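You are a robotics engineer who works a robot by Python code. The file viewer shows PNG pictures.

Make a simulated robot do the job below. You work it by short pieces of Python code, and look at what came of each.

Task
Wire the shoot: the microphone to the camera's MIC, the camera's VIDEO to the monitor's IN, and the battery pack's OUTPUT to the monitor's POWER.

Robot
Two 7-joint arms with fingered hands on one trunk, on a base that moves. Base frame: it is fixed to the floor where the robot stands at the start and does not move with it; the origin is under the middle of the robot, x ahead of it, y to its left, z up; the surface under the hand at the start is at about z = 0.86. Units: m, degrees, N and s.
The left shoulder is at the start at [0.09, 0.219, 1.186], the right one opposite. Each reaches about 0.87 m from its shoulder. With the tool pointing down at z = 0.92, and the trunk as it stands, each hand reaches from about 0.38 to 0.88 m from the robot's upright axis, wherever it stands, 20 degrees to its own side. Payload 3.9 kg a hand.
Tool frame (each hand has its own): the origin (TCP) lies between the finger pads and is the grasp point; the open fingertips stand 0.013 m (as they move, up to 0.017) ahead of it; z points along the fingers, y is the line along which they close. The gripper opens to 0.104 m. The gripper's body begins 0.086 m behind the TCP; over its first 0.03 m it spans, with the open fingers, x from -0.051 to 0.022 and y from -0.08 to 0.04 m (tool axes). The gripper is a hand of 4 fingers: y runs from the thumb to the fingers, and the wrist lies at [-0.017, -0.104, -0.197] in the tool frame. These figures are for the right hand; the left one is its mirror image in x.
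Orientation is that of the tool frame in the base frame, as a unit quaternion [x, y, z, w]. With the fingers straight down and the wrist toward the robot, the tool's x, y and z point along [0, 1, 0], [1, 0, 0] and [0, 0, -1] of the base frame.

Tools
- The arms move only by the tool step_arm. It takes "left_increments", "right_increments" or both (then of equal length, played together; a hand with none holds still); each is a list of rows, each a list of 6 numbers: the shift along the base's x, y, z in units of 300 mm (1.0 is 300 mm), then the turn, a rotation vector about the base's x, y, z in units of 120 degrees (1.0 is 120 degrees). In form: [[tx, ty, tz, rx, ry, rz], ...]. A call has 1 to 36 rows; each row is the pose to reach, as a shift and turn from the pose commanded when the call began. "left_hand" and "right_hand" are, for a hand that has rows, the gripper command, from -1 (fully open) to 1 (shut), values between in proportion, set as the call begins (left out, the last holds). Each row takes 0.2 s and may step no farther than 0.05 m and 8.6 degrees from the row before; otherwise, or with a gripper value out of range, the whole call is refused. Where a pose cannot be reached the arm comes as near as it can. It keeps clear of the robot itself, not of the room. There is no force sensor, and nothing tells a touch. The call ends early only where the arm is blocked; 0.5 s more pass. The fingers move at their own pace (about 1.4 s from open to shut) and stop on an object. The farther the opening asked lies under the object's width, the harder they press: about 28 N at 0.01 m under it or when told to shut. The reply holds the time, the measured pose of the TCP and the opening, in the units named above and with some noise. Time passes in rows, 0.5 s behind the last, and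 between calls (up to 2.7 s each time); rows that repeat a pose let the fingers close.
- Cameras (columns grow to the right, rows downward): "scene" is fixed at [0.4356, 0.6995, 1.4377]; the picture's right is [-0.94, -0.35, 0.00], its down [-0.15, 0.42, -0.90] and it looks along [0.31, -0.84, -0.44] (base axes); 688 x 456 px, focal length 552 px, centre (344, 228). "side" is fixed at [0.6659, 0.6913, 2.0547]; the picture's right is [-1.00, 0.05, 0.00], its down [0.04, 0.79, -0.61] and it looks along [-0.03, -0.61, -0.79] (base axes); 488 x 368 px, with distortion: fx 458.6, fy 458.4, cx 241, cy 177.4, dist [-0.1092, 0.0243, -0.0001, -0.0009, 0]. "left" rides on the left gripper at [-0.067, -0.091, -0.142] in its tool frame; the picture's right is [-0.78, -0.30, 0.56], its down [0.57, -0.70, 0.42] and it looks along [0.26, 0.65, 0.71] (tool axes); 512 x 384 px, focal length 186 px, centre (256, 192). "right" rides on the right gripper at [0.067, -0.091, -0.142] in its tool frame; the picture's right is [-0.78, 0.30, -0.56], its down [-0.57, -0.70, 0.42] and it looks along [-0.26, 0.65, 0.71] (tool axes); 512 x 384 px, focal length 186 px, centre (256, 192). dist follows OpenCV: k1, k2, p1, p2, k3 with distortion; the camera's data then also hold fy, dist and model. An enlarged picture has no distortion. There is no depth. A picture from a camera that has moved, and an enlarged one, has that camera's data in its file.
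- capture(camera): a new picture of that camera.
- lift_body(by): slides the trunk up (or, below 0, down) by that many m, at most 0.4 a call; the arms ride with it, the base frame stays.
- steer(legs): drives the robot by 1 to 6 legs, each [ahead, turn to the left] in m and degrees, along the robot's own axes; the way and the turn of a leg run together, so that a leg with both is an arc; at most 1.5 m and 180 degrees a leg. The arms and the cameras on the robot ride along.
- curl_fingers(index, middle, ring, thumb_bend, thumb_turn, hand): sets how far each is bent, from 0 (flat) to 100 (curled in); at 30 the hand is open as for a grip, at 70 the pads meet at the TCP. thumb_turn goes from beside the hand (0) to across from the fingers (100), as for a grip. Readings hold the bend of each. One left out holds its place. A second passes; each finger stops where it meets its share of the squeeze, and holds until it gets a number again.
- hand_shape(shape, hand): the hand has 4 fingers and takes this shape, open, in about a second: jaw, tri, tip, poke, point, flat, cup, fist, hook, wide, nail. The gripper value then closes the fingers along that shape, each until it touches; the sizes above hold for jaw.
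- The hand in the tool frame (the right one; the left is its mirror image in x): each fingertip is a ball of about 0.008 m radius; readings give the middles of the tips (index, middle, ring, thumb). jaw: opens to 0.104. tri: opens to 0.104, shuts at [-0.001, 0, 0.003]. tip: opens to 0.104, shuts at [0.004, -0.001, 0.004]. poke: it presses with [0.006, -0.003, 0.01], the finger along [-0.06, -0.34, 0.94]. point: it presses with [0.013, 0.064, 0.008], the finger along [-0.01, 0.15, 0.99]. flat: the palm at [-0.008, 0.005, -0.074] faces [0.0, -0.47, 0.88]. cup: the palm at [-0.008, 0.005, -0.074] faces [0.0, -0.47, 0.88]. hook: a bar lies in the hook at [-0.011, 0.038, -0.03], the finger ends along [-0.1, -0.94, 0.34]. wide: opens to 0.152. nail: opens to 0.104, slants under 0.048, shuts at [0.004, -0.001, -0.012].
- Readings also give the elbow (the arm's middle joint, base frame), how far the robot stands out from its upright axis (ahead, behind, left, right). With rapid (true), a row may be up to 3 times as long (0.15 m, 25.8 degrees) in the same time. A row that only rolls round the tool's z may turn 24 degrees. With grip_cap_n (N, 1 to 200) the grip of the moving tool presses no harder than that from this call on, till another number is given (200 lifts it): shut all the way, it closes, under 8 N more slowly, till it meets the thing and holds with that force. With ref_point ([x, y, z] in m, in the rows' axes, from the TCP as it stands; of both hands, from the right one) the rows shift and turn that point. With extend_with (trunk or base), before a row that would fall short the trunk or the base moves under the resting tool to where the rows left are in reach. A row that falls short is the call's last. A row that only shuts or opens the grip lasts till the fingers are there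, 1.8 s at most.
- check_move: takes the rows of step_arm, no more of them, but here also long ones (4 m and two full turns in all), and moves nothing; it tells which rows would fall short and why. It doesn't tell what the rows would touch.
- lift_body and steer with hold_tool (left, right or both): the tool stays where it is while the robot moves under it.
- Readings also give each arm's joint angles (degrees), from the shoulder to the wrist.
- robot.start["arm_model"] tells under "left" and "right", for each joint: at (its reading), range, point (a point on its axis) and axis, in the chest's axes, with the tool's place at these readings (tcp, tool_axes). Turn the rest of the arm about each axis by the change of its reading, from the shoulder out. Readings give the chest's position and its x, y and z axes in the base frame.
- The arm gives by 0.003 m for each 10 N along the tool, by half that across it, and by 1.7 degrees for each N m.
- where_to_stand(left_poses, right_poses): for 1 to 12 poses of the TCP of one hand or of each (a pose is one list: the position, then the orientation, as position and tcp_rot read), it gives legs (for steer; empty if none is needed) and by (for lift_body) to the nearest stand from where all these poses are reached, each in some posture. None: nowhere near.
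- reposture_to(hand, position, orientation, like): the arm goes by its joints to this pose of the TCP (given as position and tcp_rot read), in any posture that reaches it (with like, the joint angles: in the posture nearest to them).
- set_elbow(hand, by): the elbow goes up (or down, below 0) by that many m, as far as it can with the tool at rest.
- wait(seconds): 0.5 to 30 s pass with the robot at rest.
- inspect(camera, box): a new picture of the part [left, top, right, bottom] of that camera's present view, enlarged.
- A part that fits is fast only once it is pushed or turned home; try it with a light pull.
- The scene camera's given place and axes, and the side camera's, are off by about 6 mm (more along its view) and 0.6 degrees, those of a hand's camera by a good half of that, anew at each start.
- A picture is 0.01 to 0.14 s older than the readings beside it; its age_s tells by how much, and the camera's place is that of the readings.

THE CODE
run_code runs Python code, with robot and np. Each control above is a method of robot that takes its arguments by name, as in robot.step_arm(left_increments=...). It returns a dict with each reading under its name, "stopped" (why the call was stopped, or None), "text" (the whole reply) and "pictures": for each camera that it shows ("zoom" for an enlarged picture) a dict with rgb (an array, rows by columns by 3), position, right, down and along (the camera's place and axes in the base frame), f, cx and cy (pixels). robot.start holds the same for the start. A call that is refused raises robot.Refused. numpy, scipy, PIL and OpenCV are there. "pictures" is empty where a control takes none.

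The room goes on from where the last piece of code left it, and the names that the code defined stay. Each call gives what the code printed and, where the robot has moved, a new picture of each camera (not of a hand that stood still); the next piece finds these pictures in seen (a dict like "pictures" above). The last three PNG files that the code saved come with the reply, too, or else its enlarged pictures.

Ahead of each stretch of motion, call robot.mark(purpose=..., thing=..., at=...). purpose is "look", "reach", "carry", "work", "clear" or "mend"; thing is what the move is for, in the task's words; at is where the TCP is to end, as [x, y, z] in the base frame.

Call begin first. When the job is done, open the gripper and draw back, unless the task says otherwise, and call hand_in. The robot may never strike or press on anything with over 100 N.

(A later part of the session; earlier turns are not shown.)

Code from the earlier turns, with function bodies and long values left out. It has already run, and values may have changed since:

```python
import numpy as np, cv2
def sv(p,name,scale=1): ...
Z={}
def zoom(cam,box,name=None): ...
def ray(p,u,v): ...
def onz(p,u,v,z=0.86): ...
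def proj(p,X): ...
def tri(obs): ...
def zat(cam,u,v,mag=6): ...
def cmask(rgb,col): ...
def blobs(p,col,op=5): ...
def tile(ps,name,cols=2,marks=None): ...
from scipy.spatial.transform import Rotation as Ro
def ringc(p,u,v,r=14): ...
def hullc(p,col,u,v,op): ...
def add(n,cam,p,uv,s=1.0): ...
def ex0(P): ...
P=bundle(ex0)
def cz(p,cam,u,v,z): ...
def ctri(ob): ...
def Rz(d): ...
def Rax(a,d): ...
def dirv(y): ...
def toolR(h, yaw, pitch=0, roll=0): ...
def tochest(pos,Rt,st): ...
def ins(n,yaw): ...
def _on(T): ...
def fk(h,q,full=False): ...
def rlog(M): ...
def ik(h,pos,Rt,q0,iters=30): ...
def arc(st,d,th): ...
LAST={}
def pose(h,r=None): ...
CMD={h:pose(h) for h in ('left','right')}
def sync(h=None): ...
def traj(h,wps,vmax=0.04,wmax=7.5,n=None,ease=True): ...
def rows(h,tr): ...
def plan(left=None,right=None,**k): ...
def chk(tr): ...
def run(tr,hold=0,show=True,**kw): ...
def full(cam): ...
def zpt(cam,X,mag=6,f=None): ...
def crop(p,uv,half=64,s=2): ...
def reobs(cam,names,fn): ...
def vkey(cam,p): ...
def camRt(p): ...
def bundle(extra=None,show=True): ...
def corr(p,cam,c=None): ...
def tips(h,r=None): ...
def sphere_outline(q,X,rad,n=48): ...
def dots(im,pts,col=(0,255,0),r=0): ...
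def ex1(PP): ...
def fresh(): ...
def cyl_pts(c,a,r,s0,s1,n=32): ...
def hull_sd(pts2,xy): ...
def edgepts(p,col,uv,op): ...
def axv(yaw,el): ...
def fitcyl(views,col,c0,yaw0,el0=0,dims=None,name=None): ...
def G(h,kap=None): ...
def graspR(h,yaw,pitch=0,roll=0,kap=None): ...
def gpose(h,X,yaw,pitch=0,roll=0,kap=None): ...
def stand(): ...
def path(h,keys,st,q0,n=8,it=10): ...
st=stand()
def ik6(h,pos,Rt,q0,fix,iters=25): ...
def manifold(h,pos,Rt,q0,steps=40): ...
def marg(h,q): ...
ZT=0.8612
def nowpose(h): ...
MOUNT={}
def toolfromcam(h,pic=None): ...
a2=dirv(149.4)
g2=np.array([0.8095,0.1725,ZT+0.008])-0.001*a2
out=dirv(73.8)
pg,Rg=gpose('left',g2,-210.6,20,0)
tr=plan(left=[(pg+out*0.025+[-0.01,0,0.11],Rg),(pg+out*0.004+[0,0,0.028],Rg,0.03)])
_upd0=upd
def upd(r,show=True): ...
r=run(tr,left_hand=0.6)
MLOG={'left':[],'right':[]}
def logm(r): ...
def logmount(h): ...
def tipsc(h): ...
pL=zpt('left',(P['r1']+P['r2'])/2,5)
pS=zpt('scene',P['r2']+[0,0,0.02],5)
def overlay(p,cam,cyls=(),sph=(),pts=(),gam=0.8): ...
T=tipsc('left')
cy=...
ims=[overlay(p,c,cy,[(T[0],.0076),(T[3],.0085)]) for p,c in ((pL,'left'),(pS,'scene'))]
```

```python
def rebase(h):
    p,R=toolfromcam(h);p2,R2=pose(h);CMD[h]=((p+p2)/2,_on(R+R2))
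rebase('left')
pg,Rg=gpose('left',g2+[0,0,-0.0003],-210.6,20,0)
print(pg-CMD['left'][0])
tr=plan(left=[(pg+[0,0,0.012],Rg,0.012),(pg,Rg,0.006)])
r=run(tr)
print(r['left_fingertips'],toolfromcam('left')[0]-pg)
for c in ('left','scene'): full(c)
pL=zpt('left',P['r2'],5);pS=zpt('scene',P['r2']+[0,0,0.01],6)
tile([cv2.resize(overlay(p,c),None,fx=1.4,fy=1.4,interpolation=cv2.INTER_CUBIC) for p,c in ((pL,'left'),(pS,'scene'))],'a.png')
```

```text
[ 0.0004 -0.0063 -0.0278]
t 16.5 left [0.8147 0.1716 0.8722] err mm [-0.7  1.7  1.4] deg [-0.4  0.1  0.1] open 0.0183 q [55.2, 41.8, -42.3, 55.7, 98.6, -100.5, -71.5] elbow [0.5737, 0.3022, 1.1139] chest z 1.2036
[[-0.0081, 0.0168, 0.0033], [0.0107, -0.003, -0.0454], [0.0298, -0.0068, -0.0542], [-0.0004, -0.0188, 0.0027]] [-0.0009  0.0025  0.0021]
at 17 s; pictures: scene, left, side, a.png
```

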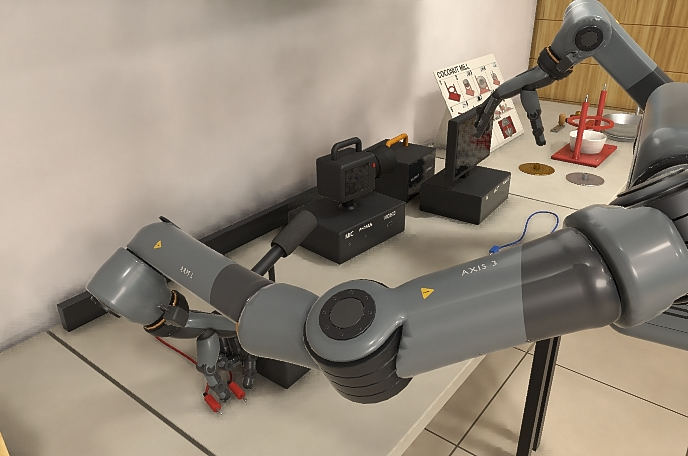

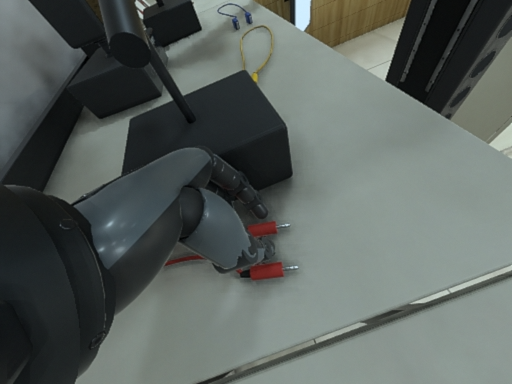

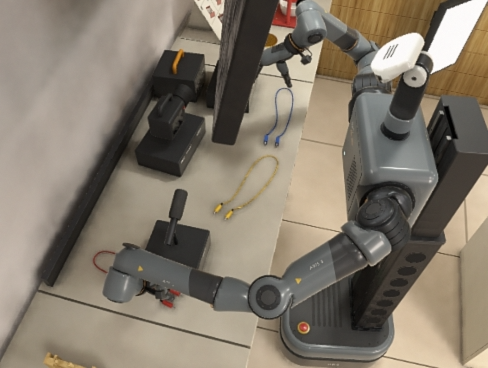

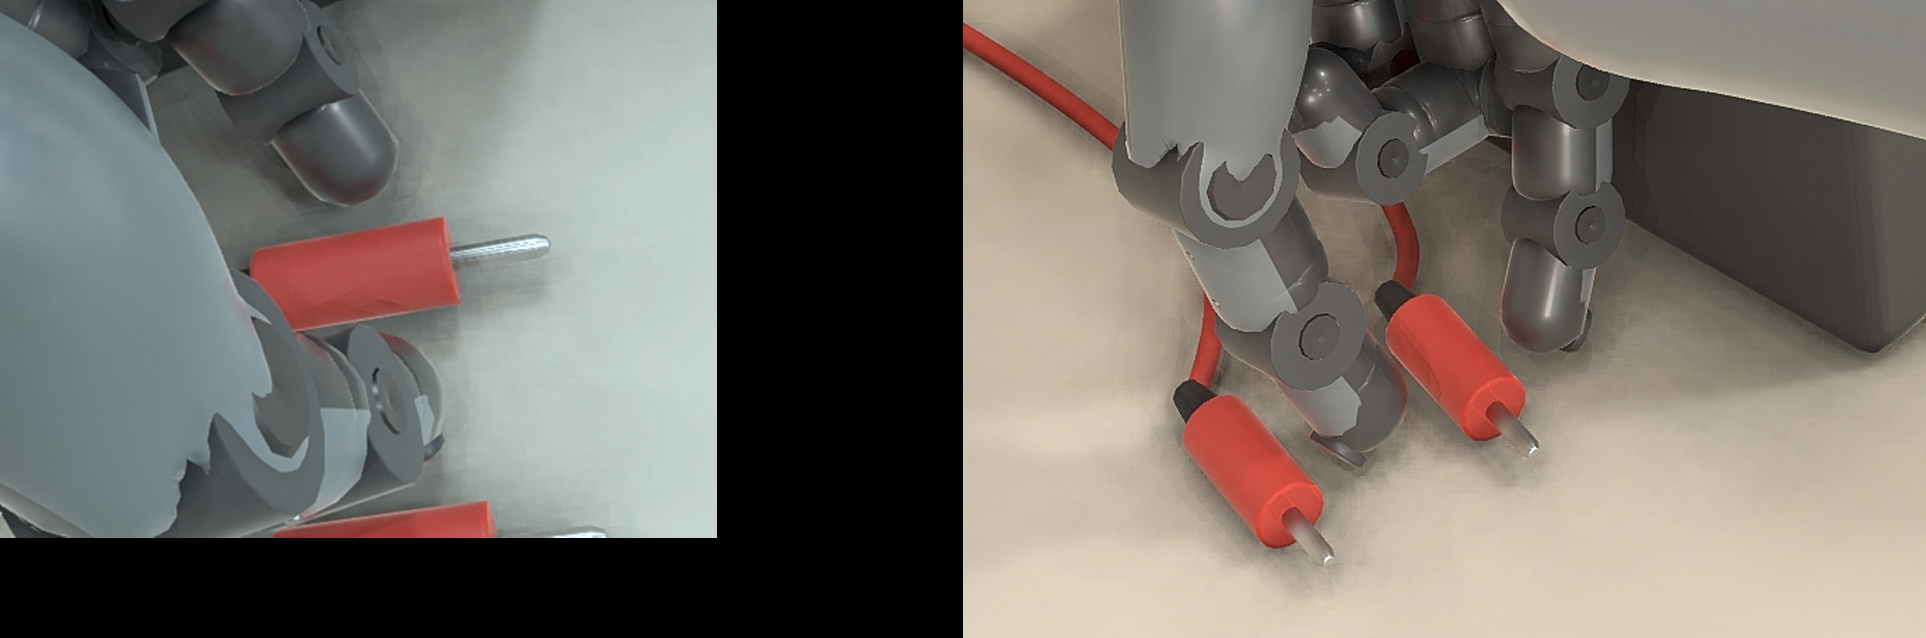

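```python
def grip(h,val,cap=None,n=1):
    kw={h+'_hand':val}
    if cap: kw['grip_cap_n']=cap
    r=run({h:[CMD[h]]*n},**kw);print(r[h+'_fingertips'],r[h+'_bend']);return r
r=grip('left',1,15)
robot.mark(purpose='carry',thing='red plug to the microphone OUT',at=[0.69,0.092,0.90])
pg,Rg=CMD['left']
tr=plan(left=[(pg+[0,0.001,0.012],Rg,0.008),(pg+[-0.012,0.012,0.04],Rg,0.02)])
r=run(tr);print(r['left_fingertips'])
for c in ('left','scene','side'): full(c)
X=tipsc('left')[[0,3]].mean(0)
pL=zpt('left',X,6);pS=zpt('scene',X,6);pD=zpt('side',X,6)
tile([cv2.resize(overlay(p,c),None,fx=1.2,fy=1.2,interpolation=cv2.INTER_CUBIC) for p,c in ((pL,'left'),(pS,'scene'),(pD,'side'))],'a.png')
```

```text
t 18.0 left [0.8149 0.1712 0.8724] err mm [-0.5  1.3  1.6] deg [-0.4  0.1  0.1] open 0.003 q [55.2, 41.9, -42.2, 55.8, 98.5, -100.4, -71.4] elbow [0.5737, 0.3022, 1.1139] chest z 1.2035
[[-0.0069, 0.0073, 0.0041], [0.0106, -0.0034, -0.0522], [0.0302, -0.007, -0.0601], [0.0033, -0.0118, 0.0032]] [70.0, 97.0, 99.0, 68.0, 100.0]
t 19.5 left [0.802  0.1821 0.9116] err mm [-1.4  0.2  0.8] deg [0.2 0.  0. ] open 0.0 q [53.8, 48.6, -41.1, 66.2, 102.6, -102.3, -66.1] elbow [0.5626, 0.3321, 1.1239] chest z 1.2033
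[[-0.0071, 0.0024, 0.0022], [0.0111, -0.0033, -0.0484], [0.0292, -0.0073, -0.0567], [0.0032, -0.0032, 0.0005]]
at 20 s; pictures: scene, left, side, a.png
```

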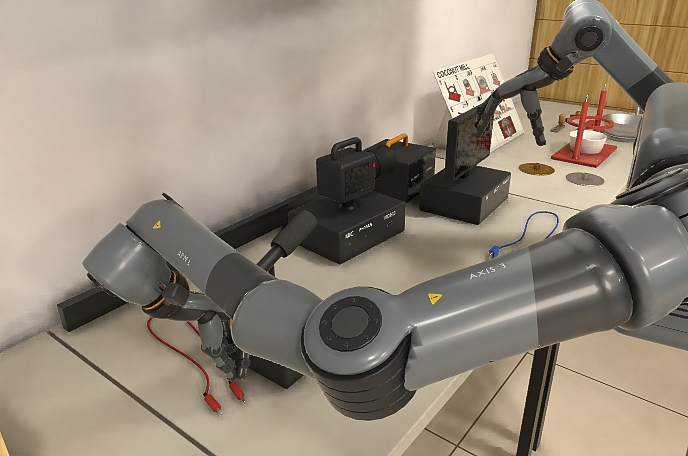

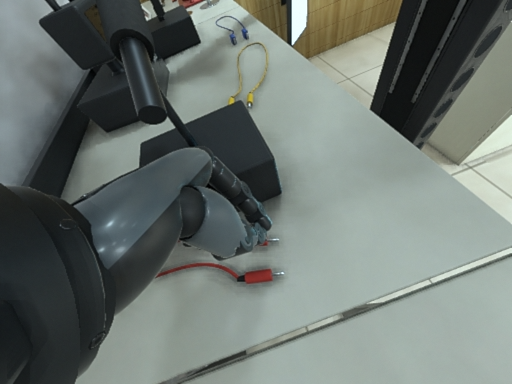

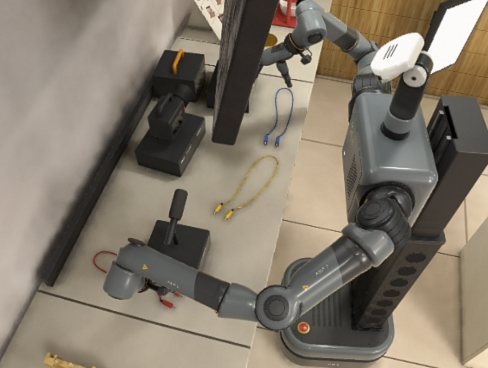

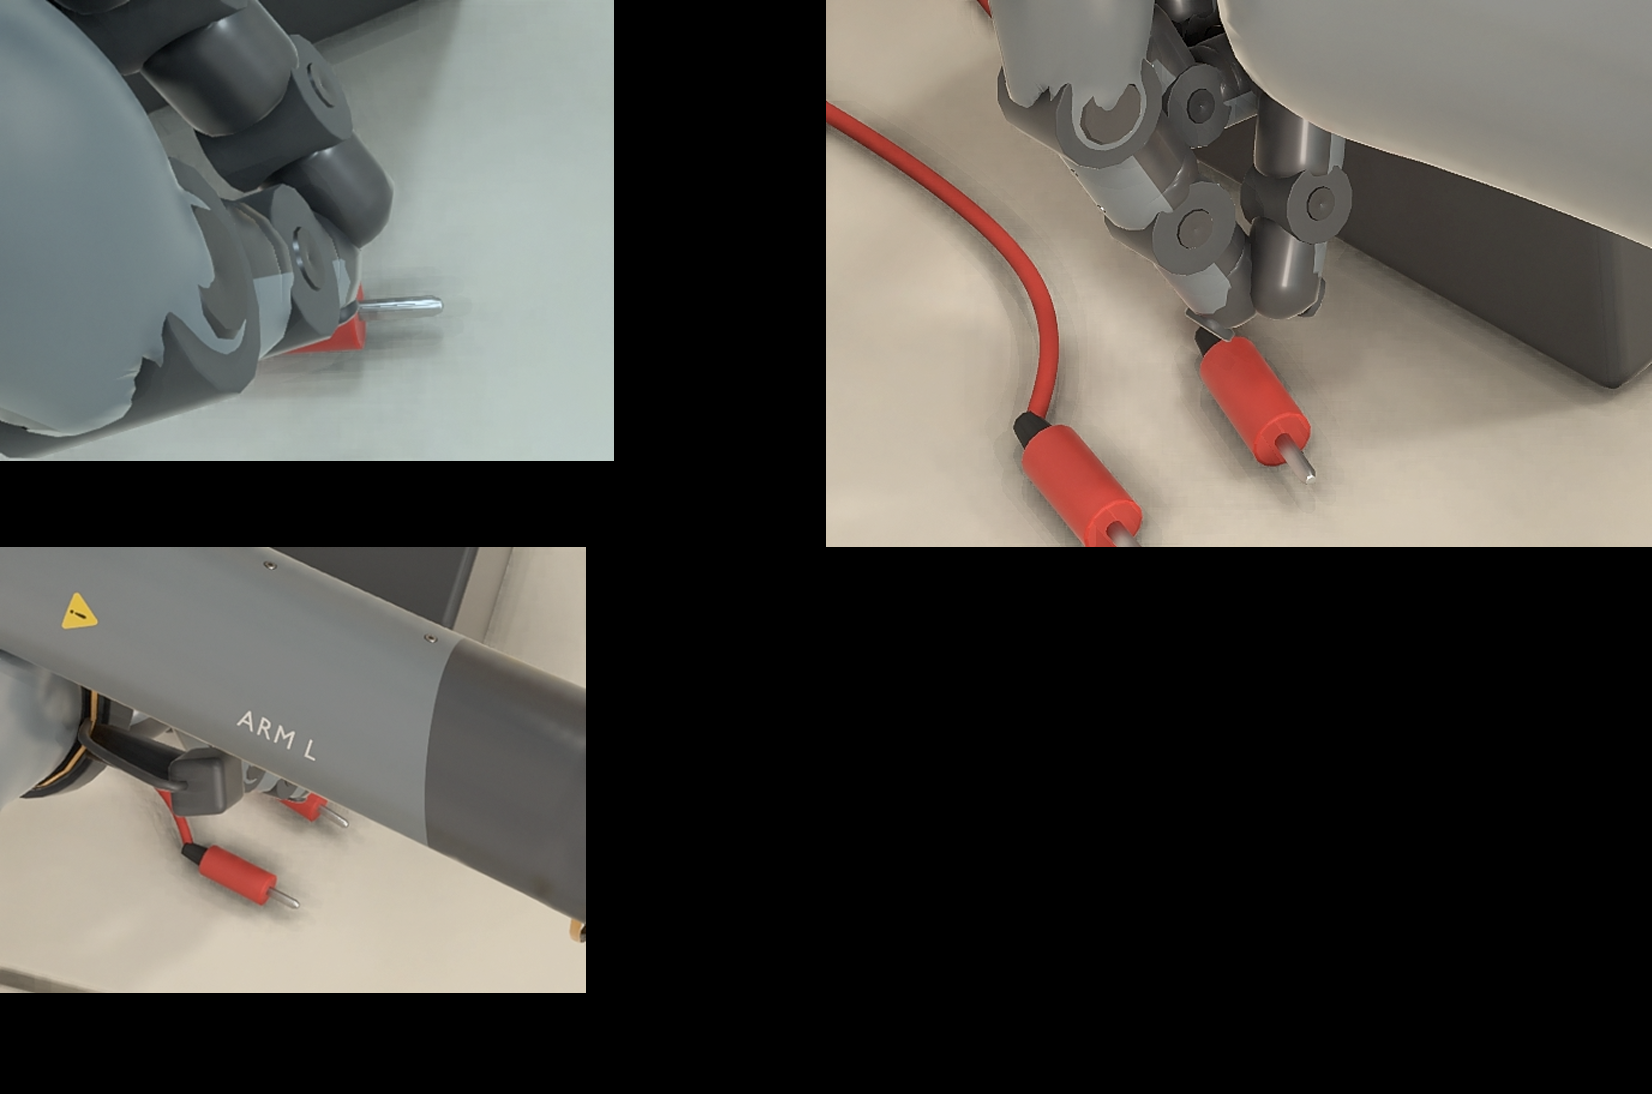

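```python
robot.mark(purpose='mend',thing='red plug for the microphone OUT',at=[0.808,0.195,0.955])
pg,Rg=CMD['left']
r=run(plan(left=[(np.array([0.812,0.198,0.955]),Rg,0.03)]),left_hand=0.3)
r=upd(robot.hand_shape(shape='nail',hand='left'));print(r['left_fingertips'],r['left_bend'])
r=run(plan(left=[(np.array([0.818,0.188,0.925]),Rg,0.008)]),left_hand=0.55)
print(r['left_fingertips'],r['left_bend'])
for c in ('left','scene','side'): full(c)
T=tipsc('left');X=T[[0,3]].mean(0)
pL=zpt('left',X,3);pS=zpt('scene',X+[0,0,-0.005],4)
tile([cv2.resize(overlay(p,c,sph=[(T[0],.007),(T[3],.008)]),None,fx=1.4,fy=1.4,interpolation=cv2.INTER_CUBIC) for p,c in ((pL,'left'),(pS,'scene'))],'a.png')
```

```text
t 20.4 left [0.8125 0.2008 0.9553] err mm [0.5 2.8 0.3] deg [ 0.1  0.  -0.1] open 0.0344 q [57.3, 50.3, -39.1, 64.2, 104.0, -107.1, -65.7] elbow [0.5682, 0.3307, 1.1404] chest z 1.2033
t 21.3 stopped None base [0.2057, -0.0125, -7.2] chest [0.2085, -0.0135, 1.2033]
left [0.8122, 0.2007, 0.9553] [0.976, -0.127, -0.16, -0.07] open 0.0993 q [57.2, 50.3, -39.1, 64.3, 104.0, -107.1, -65.6]
right [0.5085, -0.3851, 1.1209] [0.783, 0.623, -0.002, -0.002] open 0.1036 q [-19.9, 65.3, 55.9, 137.2, -100.2, 98.1, -153.6]
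[[-0.0124, 0.0576, 0.003], [0.0111, -0.0037, -0.0455], [0.0298, -0.0075, -0.0541], [0.0002, -0.0587, 0.0022]] [32.0, 93.0, 95.0, 30.0, 98.0]
t 23.0 left [0.8176 0.1881 0.9245] err mm [-0.4  0.1 -0.5] deg [ 0.2  0.  -0.1] open 0.0291 q [57.3, 46.4, -40.6, 59.7, 101.4, -105.1, -68.4] elbow [0.5722, 0.3167, 1.1352] chest z 1.2033
[[-0.0085, 0.0193, -0.0125], [0.011, -0.0034, -0.0464], [0.0298, -0.0075, -0.0541], [-0.0011, -0.0245, -0.0132]] [72.0, 93.0, 95.0, 50.0, 100.0]
at 23 s; pictures: scene, left, side, a.png
```

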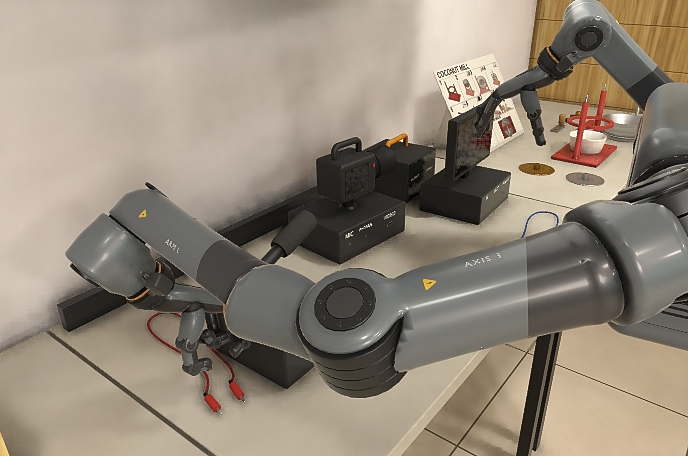

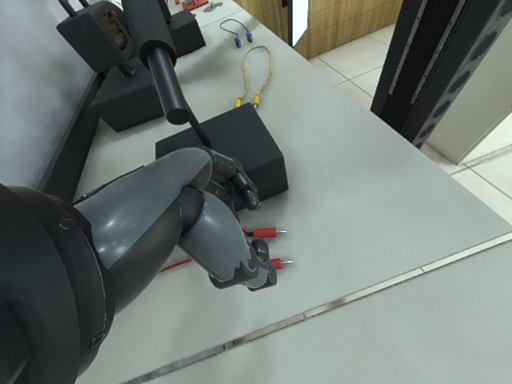

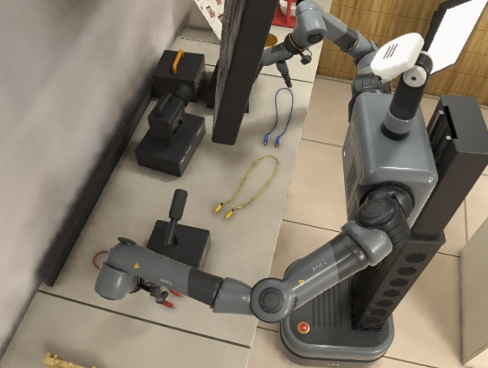

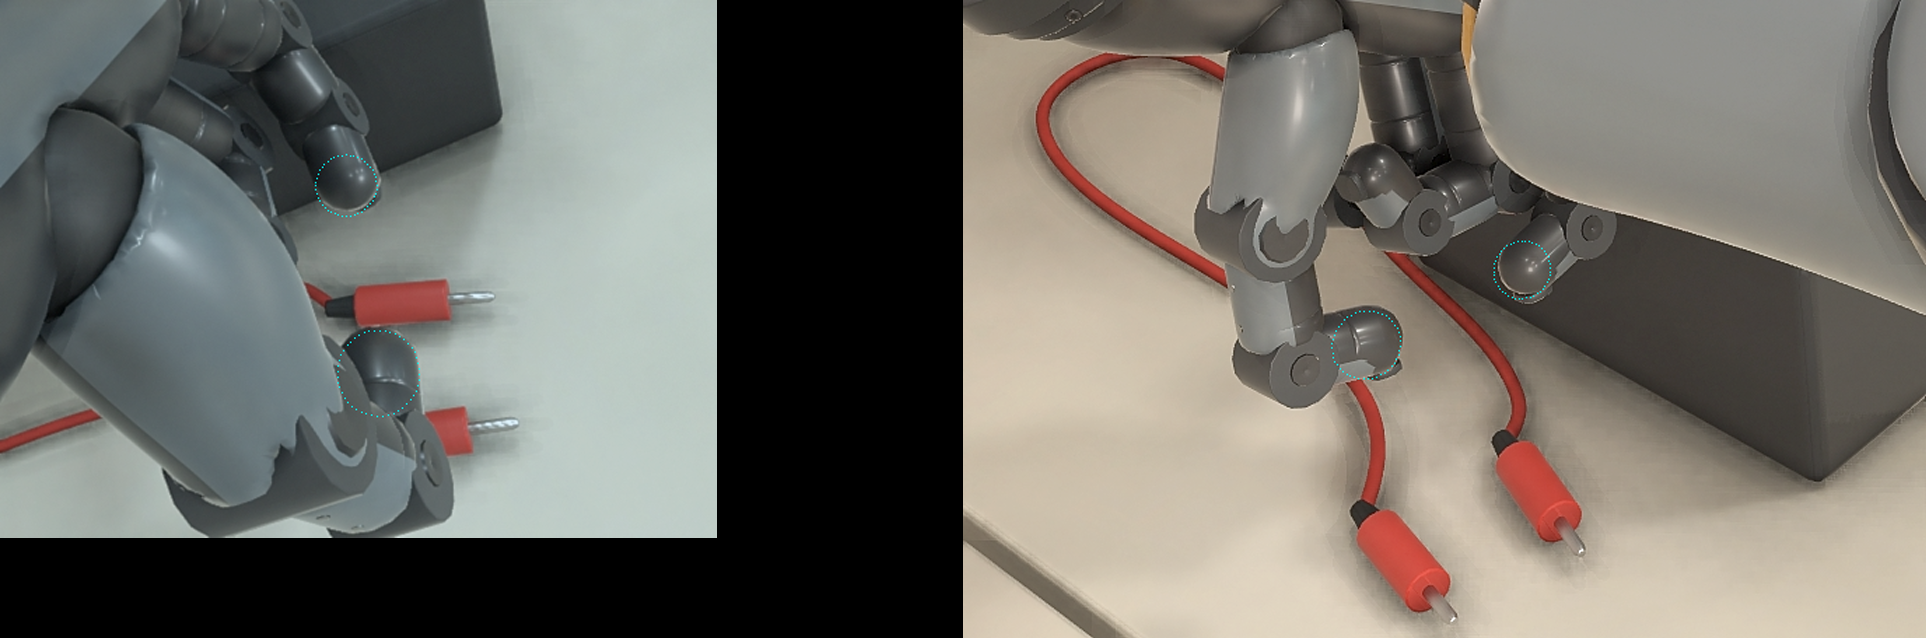

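```python
ims=[]
for cam in ('left','scene'):
  for i in (0,3):
    p=zpt(cam,T[i]);q=corr(p,cam);uv=proj(q,T[i]);s=3 if cam=='left' else 4.5
    im=cv2.warpAffine(np.asarray(p['rgb']).astype(np.uint8),np.array([[s,0,300-uv[0]*s],[0,s,300-uv[1]*s]]),(600,600),flags=cv2.INTER_CUBIC)
    im=np.clip((im/255.)**0.6*255,0,255).astype(np.uint8)
    pp,RR=toolfromcam('left')
    for k,col in enumerate([(255,0,0),(0,255,0),(0,80,255)]):
        e=(proj(q,T[i]+(RR@G('left'))[:,k]*0.01)-uv)*s+300;cv2.line(im,(300,300),(int(e[0]),int(e[1])),col,1)
    ims.append(im)
tile(ims,'a.png',2)
pL=zpt('left',P['r2'],6);pS=zpt('scene',P['r2'],6)
fitcyl([('left',pL),('scene',pS)],'r',P['r2'],143,dims=(.0061,.01375))
pL=zpt('left',P['r1'],6);pS=zpt('scene',P['r1'],6)
fitcyl([('scene',pS),('side',zpt('side',P['r1']))],'r',P['r1'],149,dims=(.0061,.01375))
```

```text
[0.8104 0.1713 0.8662] yaw 144.2 el -0.2 r 6.10 hl 13.75 med res 0.54
[0.8291 0.2058 0.8674] yaw 149.2 el 1.1 r 6.10 hl 13.75 med res 0.34
at 23 s; pictures: a.png
```

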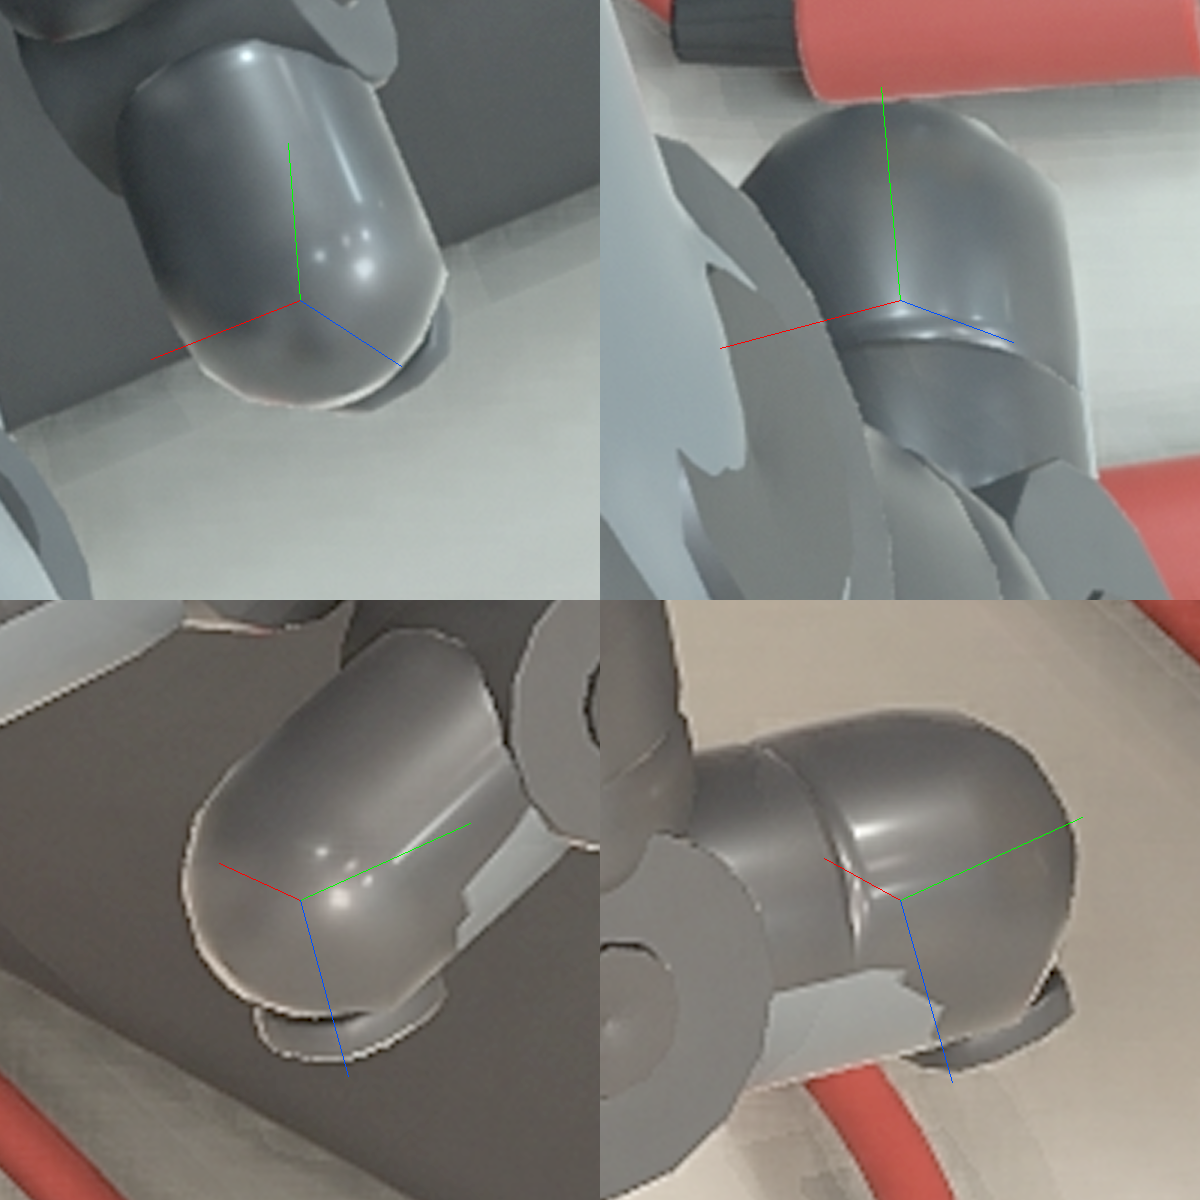

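```python
pp,RR=toolfromcam('left')
p=zoom('left',[195,130,295,205]);q=corr(p,'left');im=np.asarray(p['rgb']).astype(np.uint8)
xt=-0.018
ys=np.linspace(-0.01,0.07,641);zs=np.linspace(-0.08,0.0,641)
Y,Zg=np.meshgrid(ys,zs);X=pp+np.stack([0*Y+xt,Y,Zg],-1)@RR.T
uv=proj(q,X).astype(np.float32);w=cv2.remap(im,uv[...,0],uv[...,1],cv2.INTER_CUBIC);w=np.clip((w/255.)**0.6*255,0,255).astype(np.uint8)
for y in np.arange(0,0.07,0.01): cv2.line(w,(int((y+0.01)*8000),0),(int((y+0.01)*8000),640),(0,255,0) if abs(y)<1e-6 or abs(y-.05)<1e-6 else (0,120,255),1)
for z in np.arange(-0.08,0.0,0.02): cv2.line(w,(0,int((z+0.08)*8000)),(640,int((z+0.08)*8000)),(0,120,255),1)
p2=zoom('left',[220,110,320,215]);q2=corr(p2,'left');im2=overlay(p2,'left',gam=0.6)
c0=np.array([0.7445,0.1415,ZT]);nb=dirv(-16.2)
dots(im2,proj(q2,[c0+nb*s for s in np.linspace(0,0.15,60)]));dots(im2,proj(q2,[c0+[0,0,s] for s in np.linspace(0,0.073,30)]))
tile([w,cv2.resize(im2,None,fx=1.6,fy=1.6)],'a.png')
```

```text
at 23 s; pictures: a.png
```

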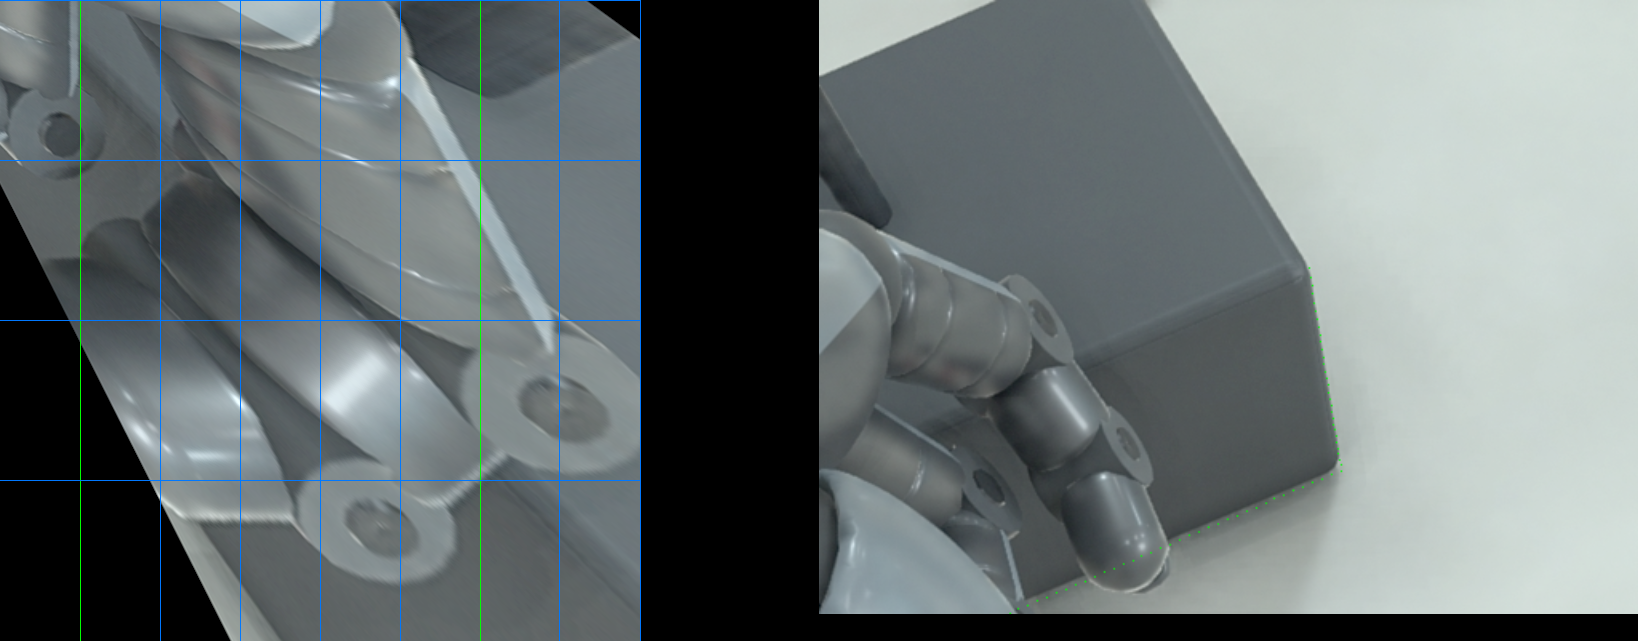

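```python
X=T[[0,3]].mean(0);pS=zpt('scene',X+[0,0,-0.005],4)
for nm,uvs,uvl in [('index DIP',(449.3,160.7),(192.5,275.6)),('middle DIP',(333.5,158.5),(106,304))]:
    Xw,e=ctri([(pS,'scene',*uvs),(p2,'left',*uvl)]);print(nm,RR.T@(Xw-pp),e)
o,d=ray(q2,141,197.5);o=RR.T@(o-pp);d=RR.T@d
for xt in (-0.020,-0.021,-0.022,-0.023,-0.024,-0.025): print(o+d*(xt-o[0])/d[0])
Xw,e=ctri([(pS,'scene',(1306-963)/1.4,371/1.4),(zpt('left',X,3),'left',431/1.4,458/1.4)]);print('thumb DIP',RR.T@(Xw-pp),e)
```

```text
index DIP [-0.0194  0.0351 -0.0176] [0.00037895436425359997, 0.00037895436425356094]
middle DIP [-0.0055  0.0084 -0.0398] [0.010098120454597388, 0.01009812045459735]
[-0.02    0.0552 -0.0328]
[-0.021   0.0521 -0.0353]
[-0.022   0.0489 -0.0377]
[-0.023   0.0457 -0.0402]
[-0.024   0.0425 -0.0426]
[-0.025   0.0394 -0.045 ]
thumb DIP [-0.0074 -0.0456 -0.0176] [0.00021844479407698425, 0.0002184447940767784]
at 23 s; pictures: 148_zoom.png, 149_zoom.png
```

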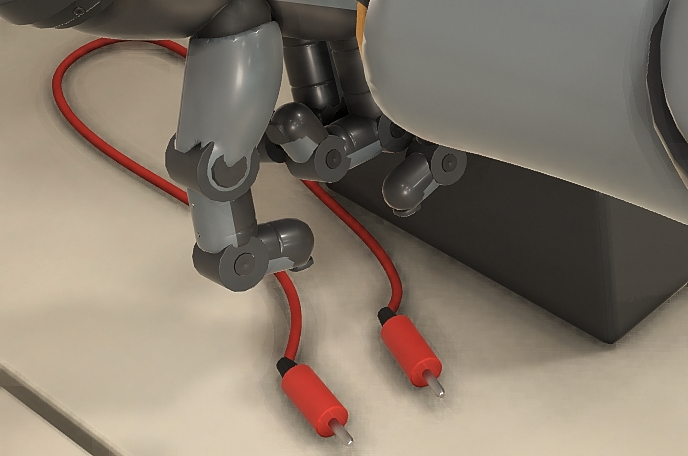

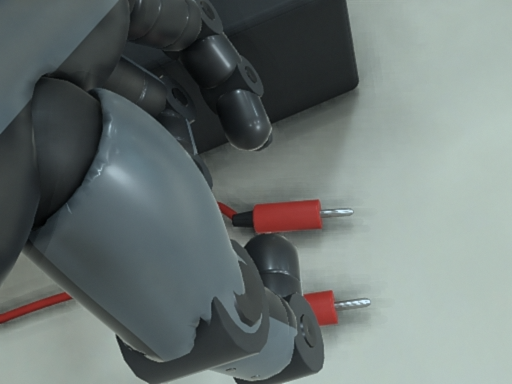

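```python
def cable_line(p,cam,col,z,ends):
    q=corr(p,cam);m=cmask(p['rgb'],col)
    ys,xs=np.nonzero(m);W=np.array([onz(q,u,v,z)[:2] for u,v in zip(xs,ys)])
    from scipy.spatial import cKDTree
    from scipy.sparse.csgraph import dijkstra
    t=cKDTree(W);Gm=t.sparse_distance_matrix(t,0.012,output_type='coo_matrix')
    i=t.query(ends[0])[1];j=t.query(ends[1])[1]
    d,pr=dijkstra(Gm,indices=i,return_predecessors=True)
    pth=[j]
    while pr[pth[-1]]>=0:pth.append(pr[pth[-1]])
    return d[j],W[pth]
for col,pic,e in [('r',Z['e'],[P['r1'][:2]-0.025*dirv(150)[:2],P['r2'][:2]-0.025*dirv(150)[:2]]),('y',Z['f'],[P['y1'][:2]-0.025*dirv(53)[:2],P['y2'][:2]-0.025*dirv(53)[:2]]),('b',Z['d'],[P['b1'][:2]-0.025*dirv(77)[:2],P['b2'][:2]-0.025*dirv(77)[:2]])]:
    L,W=cable_line(pic,'side',col,ZT+0.002,e);print(col,L,W[::max(1,len(W)//10)].round(3).tolist())
```

```text
r 0.5113542801234376 [[0.831, 0.156], [0.86, 0.126], [0.896, 0.101], [0.932, 0.078], [0.97, 0.054], [1.018, 0.036], [1.046, 0.062], [1.018, 0.093], [0.97, 0.114], [0.915, 0.134], [0.887, 0.147], [0.857, 0.176]]
y 0.5393414582541926 [[0.635, -0.091], [0.596, -0.113], [0.559, -0.144], [0.55, -0.153], [0.516, -0.195], [0.489, -0.242], [0.488, -0.293], [0.535, -0.288], [0.569, -0.248], [0.599, -0.197], [0.626, -0.153], [0.666, -0.117]]
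b inf [[0.464, -0.385]]
at 23 s; pictures: none, as the robot has not moved
```

```python
rebase('left')
TI=np.array([-0.008,0.0168,-0.0125])
Rg=graspR('left',144.3,12,0)
def byI(X): return np.array(X)-Rg@TI
c1=np.array([0.8291,0.2058,ZT]);a1=dirv(149.2);o1=dirv(59.2)
c2=np.array([0.8104,0.1713,ZT]);a2=dirv(144.2);o2=dirv(54.2)
up=np.array([0,0,1.])
s0=c1-0.005*a1-0.0135*o1
w=[(byI(s0+up*0.028),Rg,0.02),(byI(s0+up*0.0125),Rg,0.009),(byI(s0+0.004*o1+up*0.0118),Rg,0.006),(byI(s0+0.043*o1+up*0.0118),Rg,0.013),(byI(s0+0.038*o1+up*0.028),Rg,0.012),(byI(c2-0.007*o2+up*0.028),Rg,0.025)]
tr=plan(left=w)
robot.mark(purpose='reach',thing='red plug for the microphone OUT (neighbour plug pushed aside)',at=list(map(float,w[-1][0])))
print(len(tr['left']));print(np.array([t[0]+Rg@TI for t in tr['left']]))
r=run(tr,left_hand=0.65);print(r['left_fingertips'])
for c in ('left','scene'): full(c)
T=tipsc('left');X=T[[0,3]].mean(0)
pL=zpt('left',X,3);pS=zpt('scene',X+[0,0,-0.005],4)
tile([cv2.resize(overlay(p,c,sph=[(T[0],.0065),(T[3],.008)]),None,fx=1.4,fy=1.4,interpolation=cv2.INTER_CUBIC) for p,c in ((pL,'left'),(pS,'scene'))],'a.png')
```

```text
14
[[0.8121 0.1787 0.9269]
 [0.8213 0.187  0.9079]
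 [0.8262 0.1914 0.8929]
 [0.8265 0.1916 0.8811]
 [0.8265 0.1916 0.8738]
 [0.8298 0.1973 0.873 ]
 [0.8378 0.2106 0.873 ]
 [0.8459 0.2242 0.873 ]
 [0.8484 0.2284 0.8742]
 [0.8465 0.2252 0.8884]
 [0.8406 0.2161 0.8892]
 [0.8269 0.1959 0.8892]
 [0.8137 0.1765 0.8892]
 [0.8063 0.1656 0.8892]]
t 25.2 left [0.8534 0.2333 0.8612] err mm [ 36.   53.1 -15.1] deg [-0.1  0.1 -0. ] open 0.0178 q [66.1, 33.7, -42.9, 22.0, 92.9, -101.8, -101.0] elbow [0.6045, 0.2425, 1.1415] chest z 1.2033
[[-0.0089, 0.016, -0.0121], [0.0113, -0.0049, -0.0461], [0.0298, -0.0075, -0.0541], [-0.0012, -0.0174, -0.0132]]
at 26 s; pictures: scene, left, side, a.png
```

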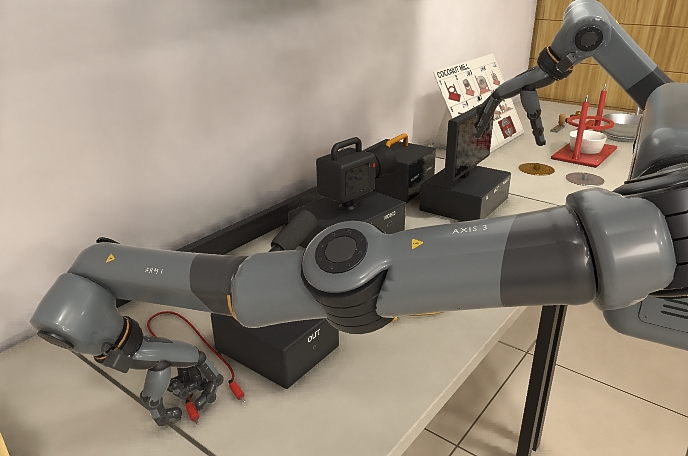

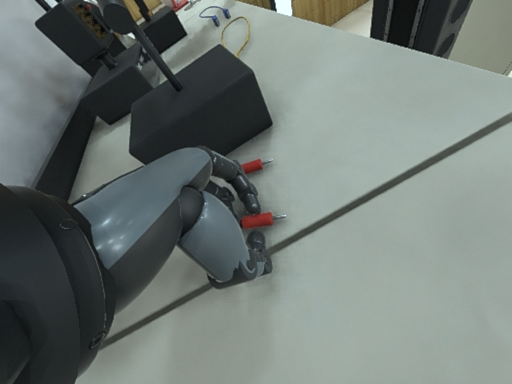

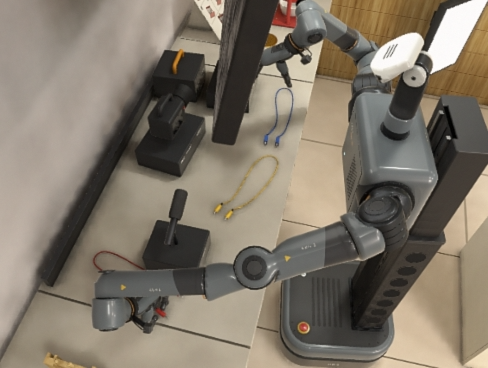

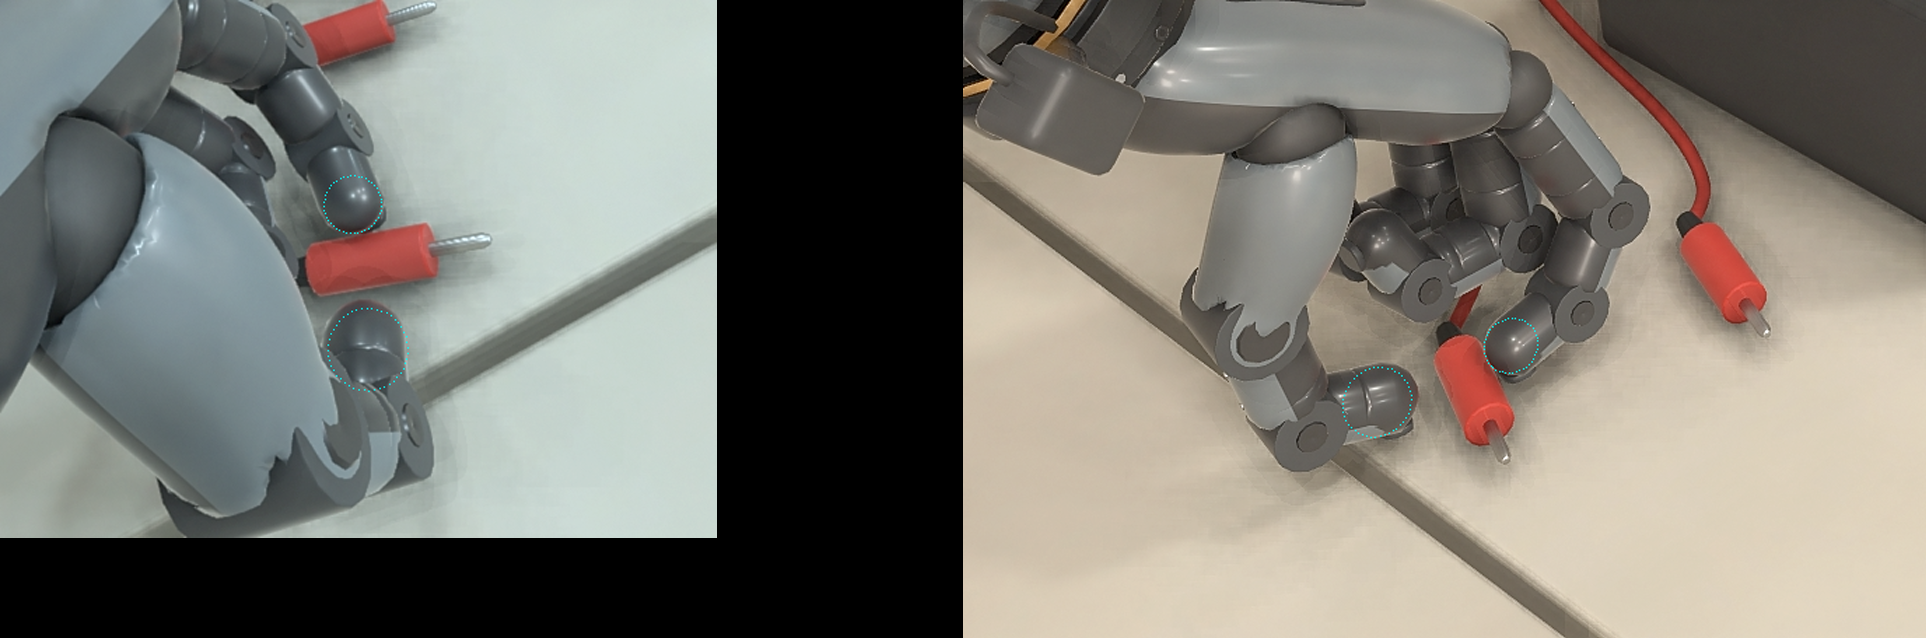

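```python
print(r['text'][:600])
_run0=run
def run(tr,hold=0,show=True,check=True,**kw):
    if check and any(len(t)>1 for t in tr.values()):
        c=robot.check_move(**{h+'_increments':rows(h,t) for h,t in tr.items()})
        if 'every row is in reach' not in c['text']:
            raise RuntimeError(c['text'])
    r=_run0(tr,hold,show,**kw)
    head=r['text'].split('time_s')[0].strip()
    if head: print('NOTE:',head)
    for h,t in tr.items():
        if np.linalg.norm(pose(h)[0]-t[-1][0])>0.012: print('FAR from aim; sync');sync(h)
    return r
rebase('left')
TI=np.array([-0.0088,0.016,-0.0122])
pL=zpt('scene',c2+up*0.006,6);pD=zpt('left',c2+up*0.006,6)
fitcyl([('scene',pL)],'r',c2+up*0.0063,144,dims=(.0061,.01375))
p0=CMD['left'][0]
w=[(p0-0.004*o1+up*0.015,Rg,0.012),(byI(c2-0.007*o2+up*0.028),Rg,0.025)]
tr=plan(left=w);chk(tr)
```

```text
time_s: 25.2
left_position: [0.8534, 0.2333, 0.8612]
left_tcp_rot: [0.979, -0.173, -0.095, -0.044]
left_opening: 0.0178
left_shape: nail
left_bend: [73.0, 93.0, 95.0, 50.0, 100.0]
left_fingertips: [[-0.0089, 0.016, -0.0121], [0.0113, -0.0049, -0.0461], [0.0298, -0.0075, -0.0541], [-0.0012, -0.0174, -0.0132]]
left_joint angles: [66.1, 33.7, -42.9, 22.0, 92.9, -101.8, -101.0]
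left_elbow: [0.6045, 0.2425, 1.1415]
left hand out of reach, approached as far as the arm can: row 8 (row 8: the arm is stretched; short by 0.006 m and 0.0 degrees)
right_position: [0.5084, -0.3847, 1.121]
right_tcp_rot: [0
[0.8113 0.17   0.8649] yaw 144.3 el -0.0 r 6.10 hl 13.75 med res 0.28
6 rows: every row is in reach
left fingertips at the last pose, as now bent (base frame): [[0.806, 0.166, 0.889], [0.837, 0.174, 0.919], [0.857, 0.169, 0.923], [0.825, 0.194, 0.89]]
at 26 s; pictures: scene, side, 159_zoom.png, 160_zoom.png
```

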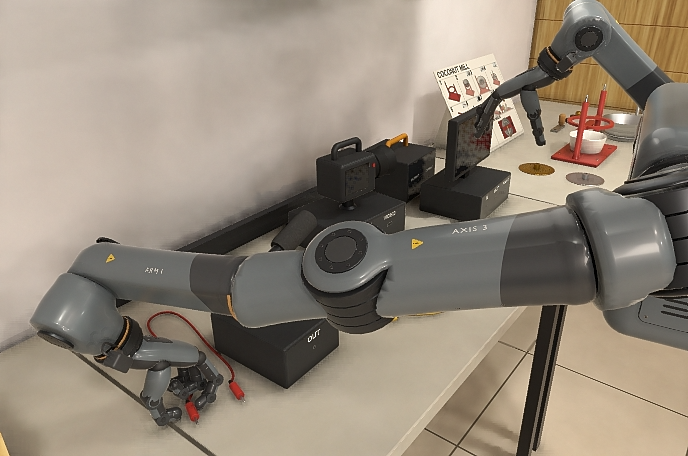

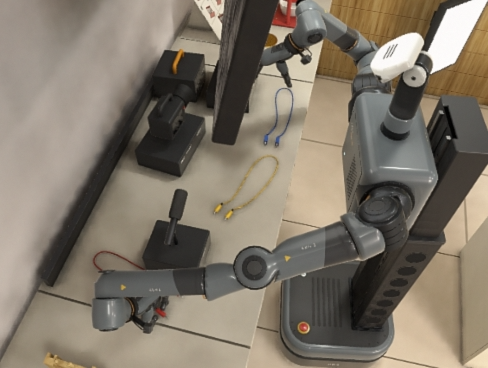

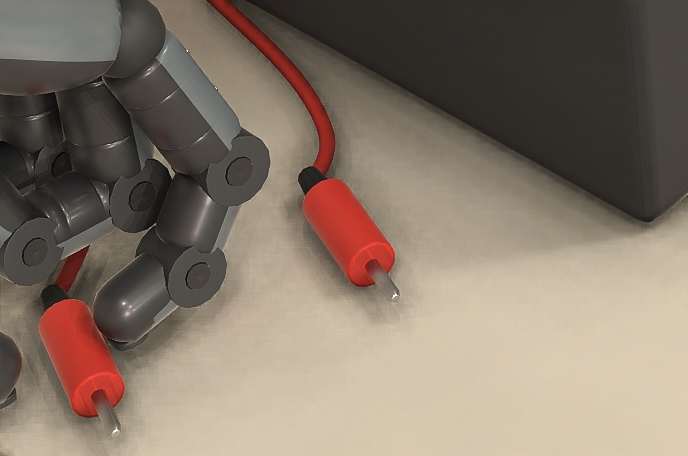

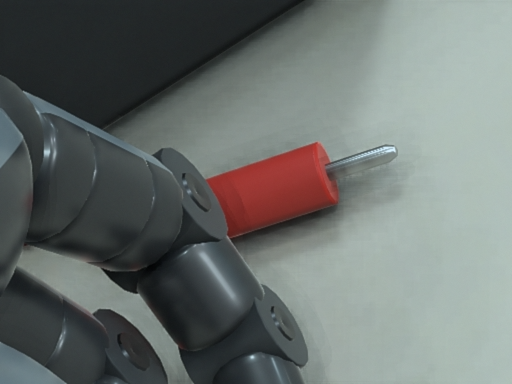

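```python
pp,RR=toolfromcam('left')
for nm,a,b in [('PIP',(239,171),(197,192)),('DIP',(198,276),(282,321))]:
    Xw,e=ctri([(pL,'scene',*a),(pD,'left',*b)]);print(nm,RR.T@(Xw-pp),e)
_run0=None
def run(tr,hold=0,show=True,check=True,**kw):
    if check and any(len(t)>1 for t in tr.values()):
        c=robot.check_move(**{h+'_increments':rows(h,t) for h,t in tr.items()})
        if 'every row is in reach' not in c['text']: raise RuntimeError(c['text'])
    tr={h:t+[t[-1]]*hold for h,t in tr.items()}
    r=robot.step_arm(**{h+'_increments':rows(h,t) for h,t in tr.items()},**kw)
    upd(r,False)
    known=('time_s','left_','right_','trunk travel','robot x','stands out','chest ')
    extra=[l for l in r['text'].split('\n') if l and not l.startswith(known)]
    if extra: print('NOTE',extra)
    if r['stopped'] or any('out of reach' in l for l in extra): sync();print('STOPPED',r['stopped'])
    else:
        for h,t in tr.items(): CMD[h]=t[-1]
    if show:
        for h in tr:
            p,R=pose(h);print('t',r['time_s'],h,p,'err mm',np.round((p-tr[h][-1][0])*1000,1),'deg',np.round(np.degrees(Ro.from_matrix(R@tr[h][-1][1].T).as_rotvec()),1),'open',r[h+'_opening'],'q',r[h+'_joint angles'],'chest z',r['chest position'][2])
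    return r
r=run(tr);print(r['left_fingertips'])
for c in ('left','scene'): full(c)
T=tipsc('left');X=T[[0,3]].mean(0);print(T[0]-c2,(T[0]-c2)@o2,(T[0]-c2)@a2)
pL=zpt('left',X,3);pS=zpt('scene',X+[0,0,-0.005],5)
cy=[(c2+up*.0063,a2,.0062,-.0138,.0138)]
tile([cv2.resize(overlay(p,c,cy,sph=[(T[0],.0065),(T[3],.008)]),None,fx=1.4,fy=1.4,interpolation=cv2.INTER_CUBIC) for p,c in ((pL,'left'),(pS,'scene'))],'a.png')
```

```text
PIP [-0.0213  0.0463 -0.0363] [4.635882270003725e-05, 4.635882270000027e-05]
DIP [-0.0185  0.032  -0.0155] [0.00024410335381645486, 0.00024410335381638143]
NOTE ["left joints allow a turn about the tool's z of: [40.0, -240.0]"]
t 27.2 left [0.8187 0.18   0.8769] err mm [0.8 0.8 0.5] deg [-0.1  0.2  0.1] open 0.0169 q [50.8, 45.3, -37.5, 63.5, 97.4, -99.2, -77.3] chest z 1.1999
[[-0.0093, 0.0153, -0.0122], [0.0113, -0.0049, -0.0461], [0.0298, -0.0075, -0.0541], [-0.0012, -0.0174, -0.0132]]
[-0.0037 -0.0025  0.0289] -0.004168095890975692 0.001569123191657812
at 27 s; pictures: scene, left, side, a.png
```

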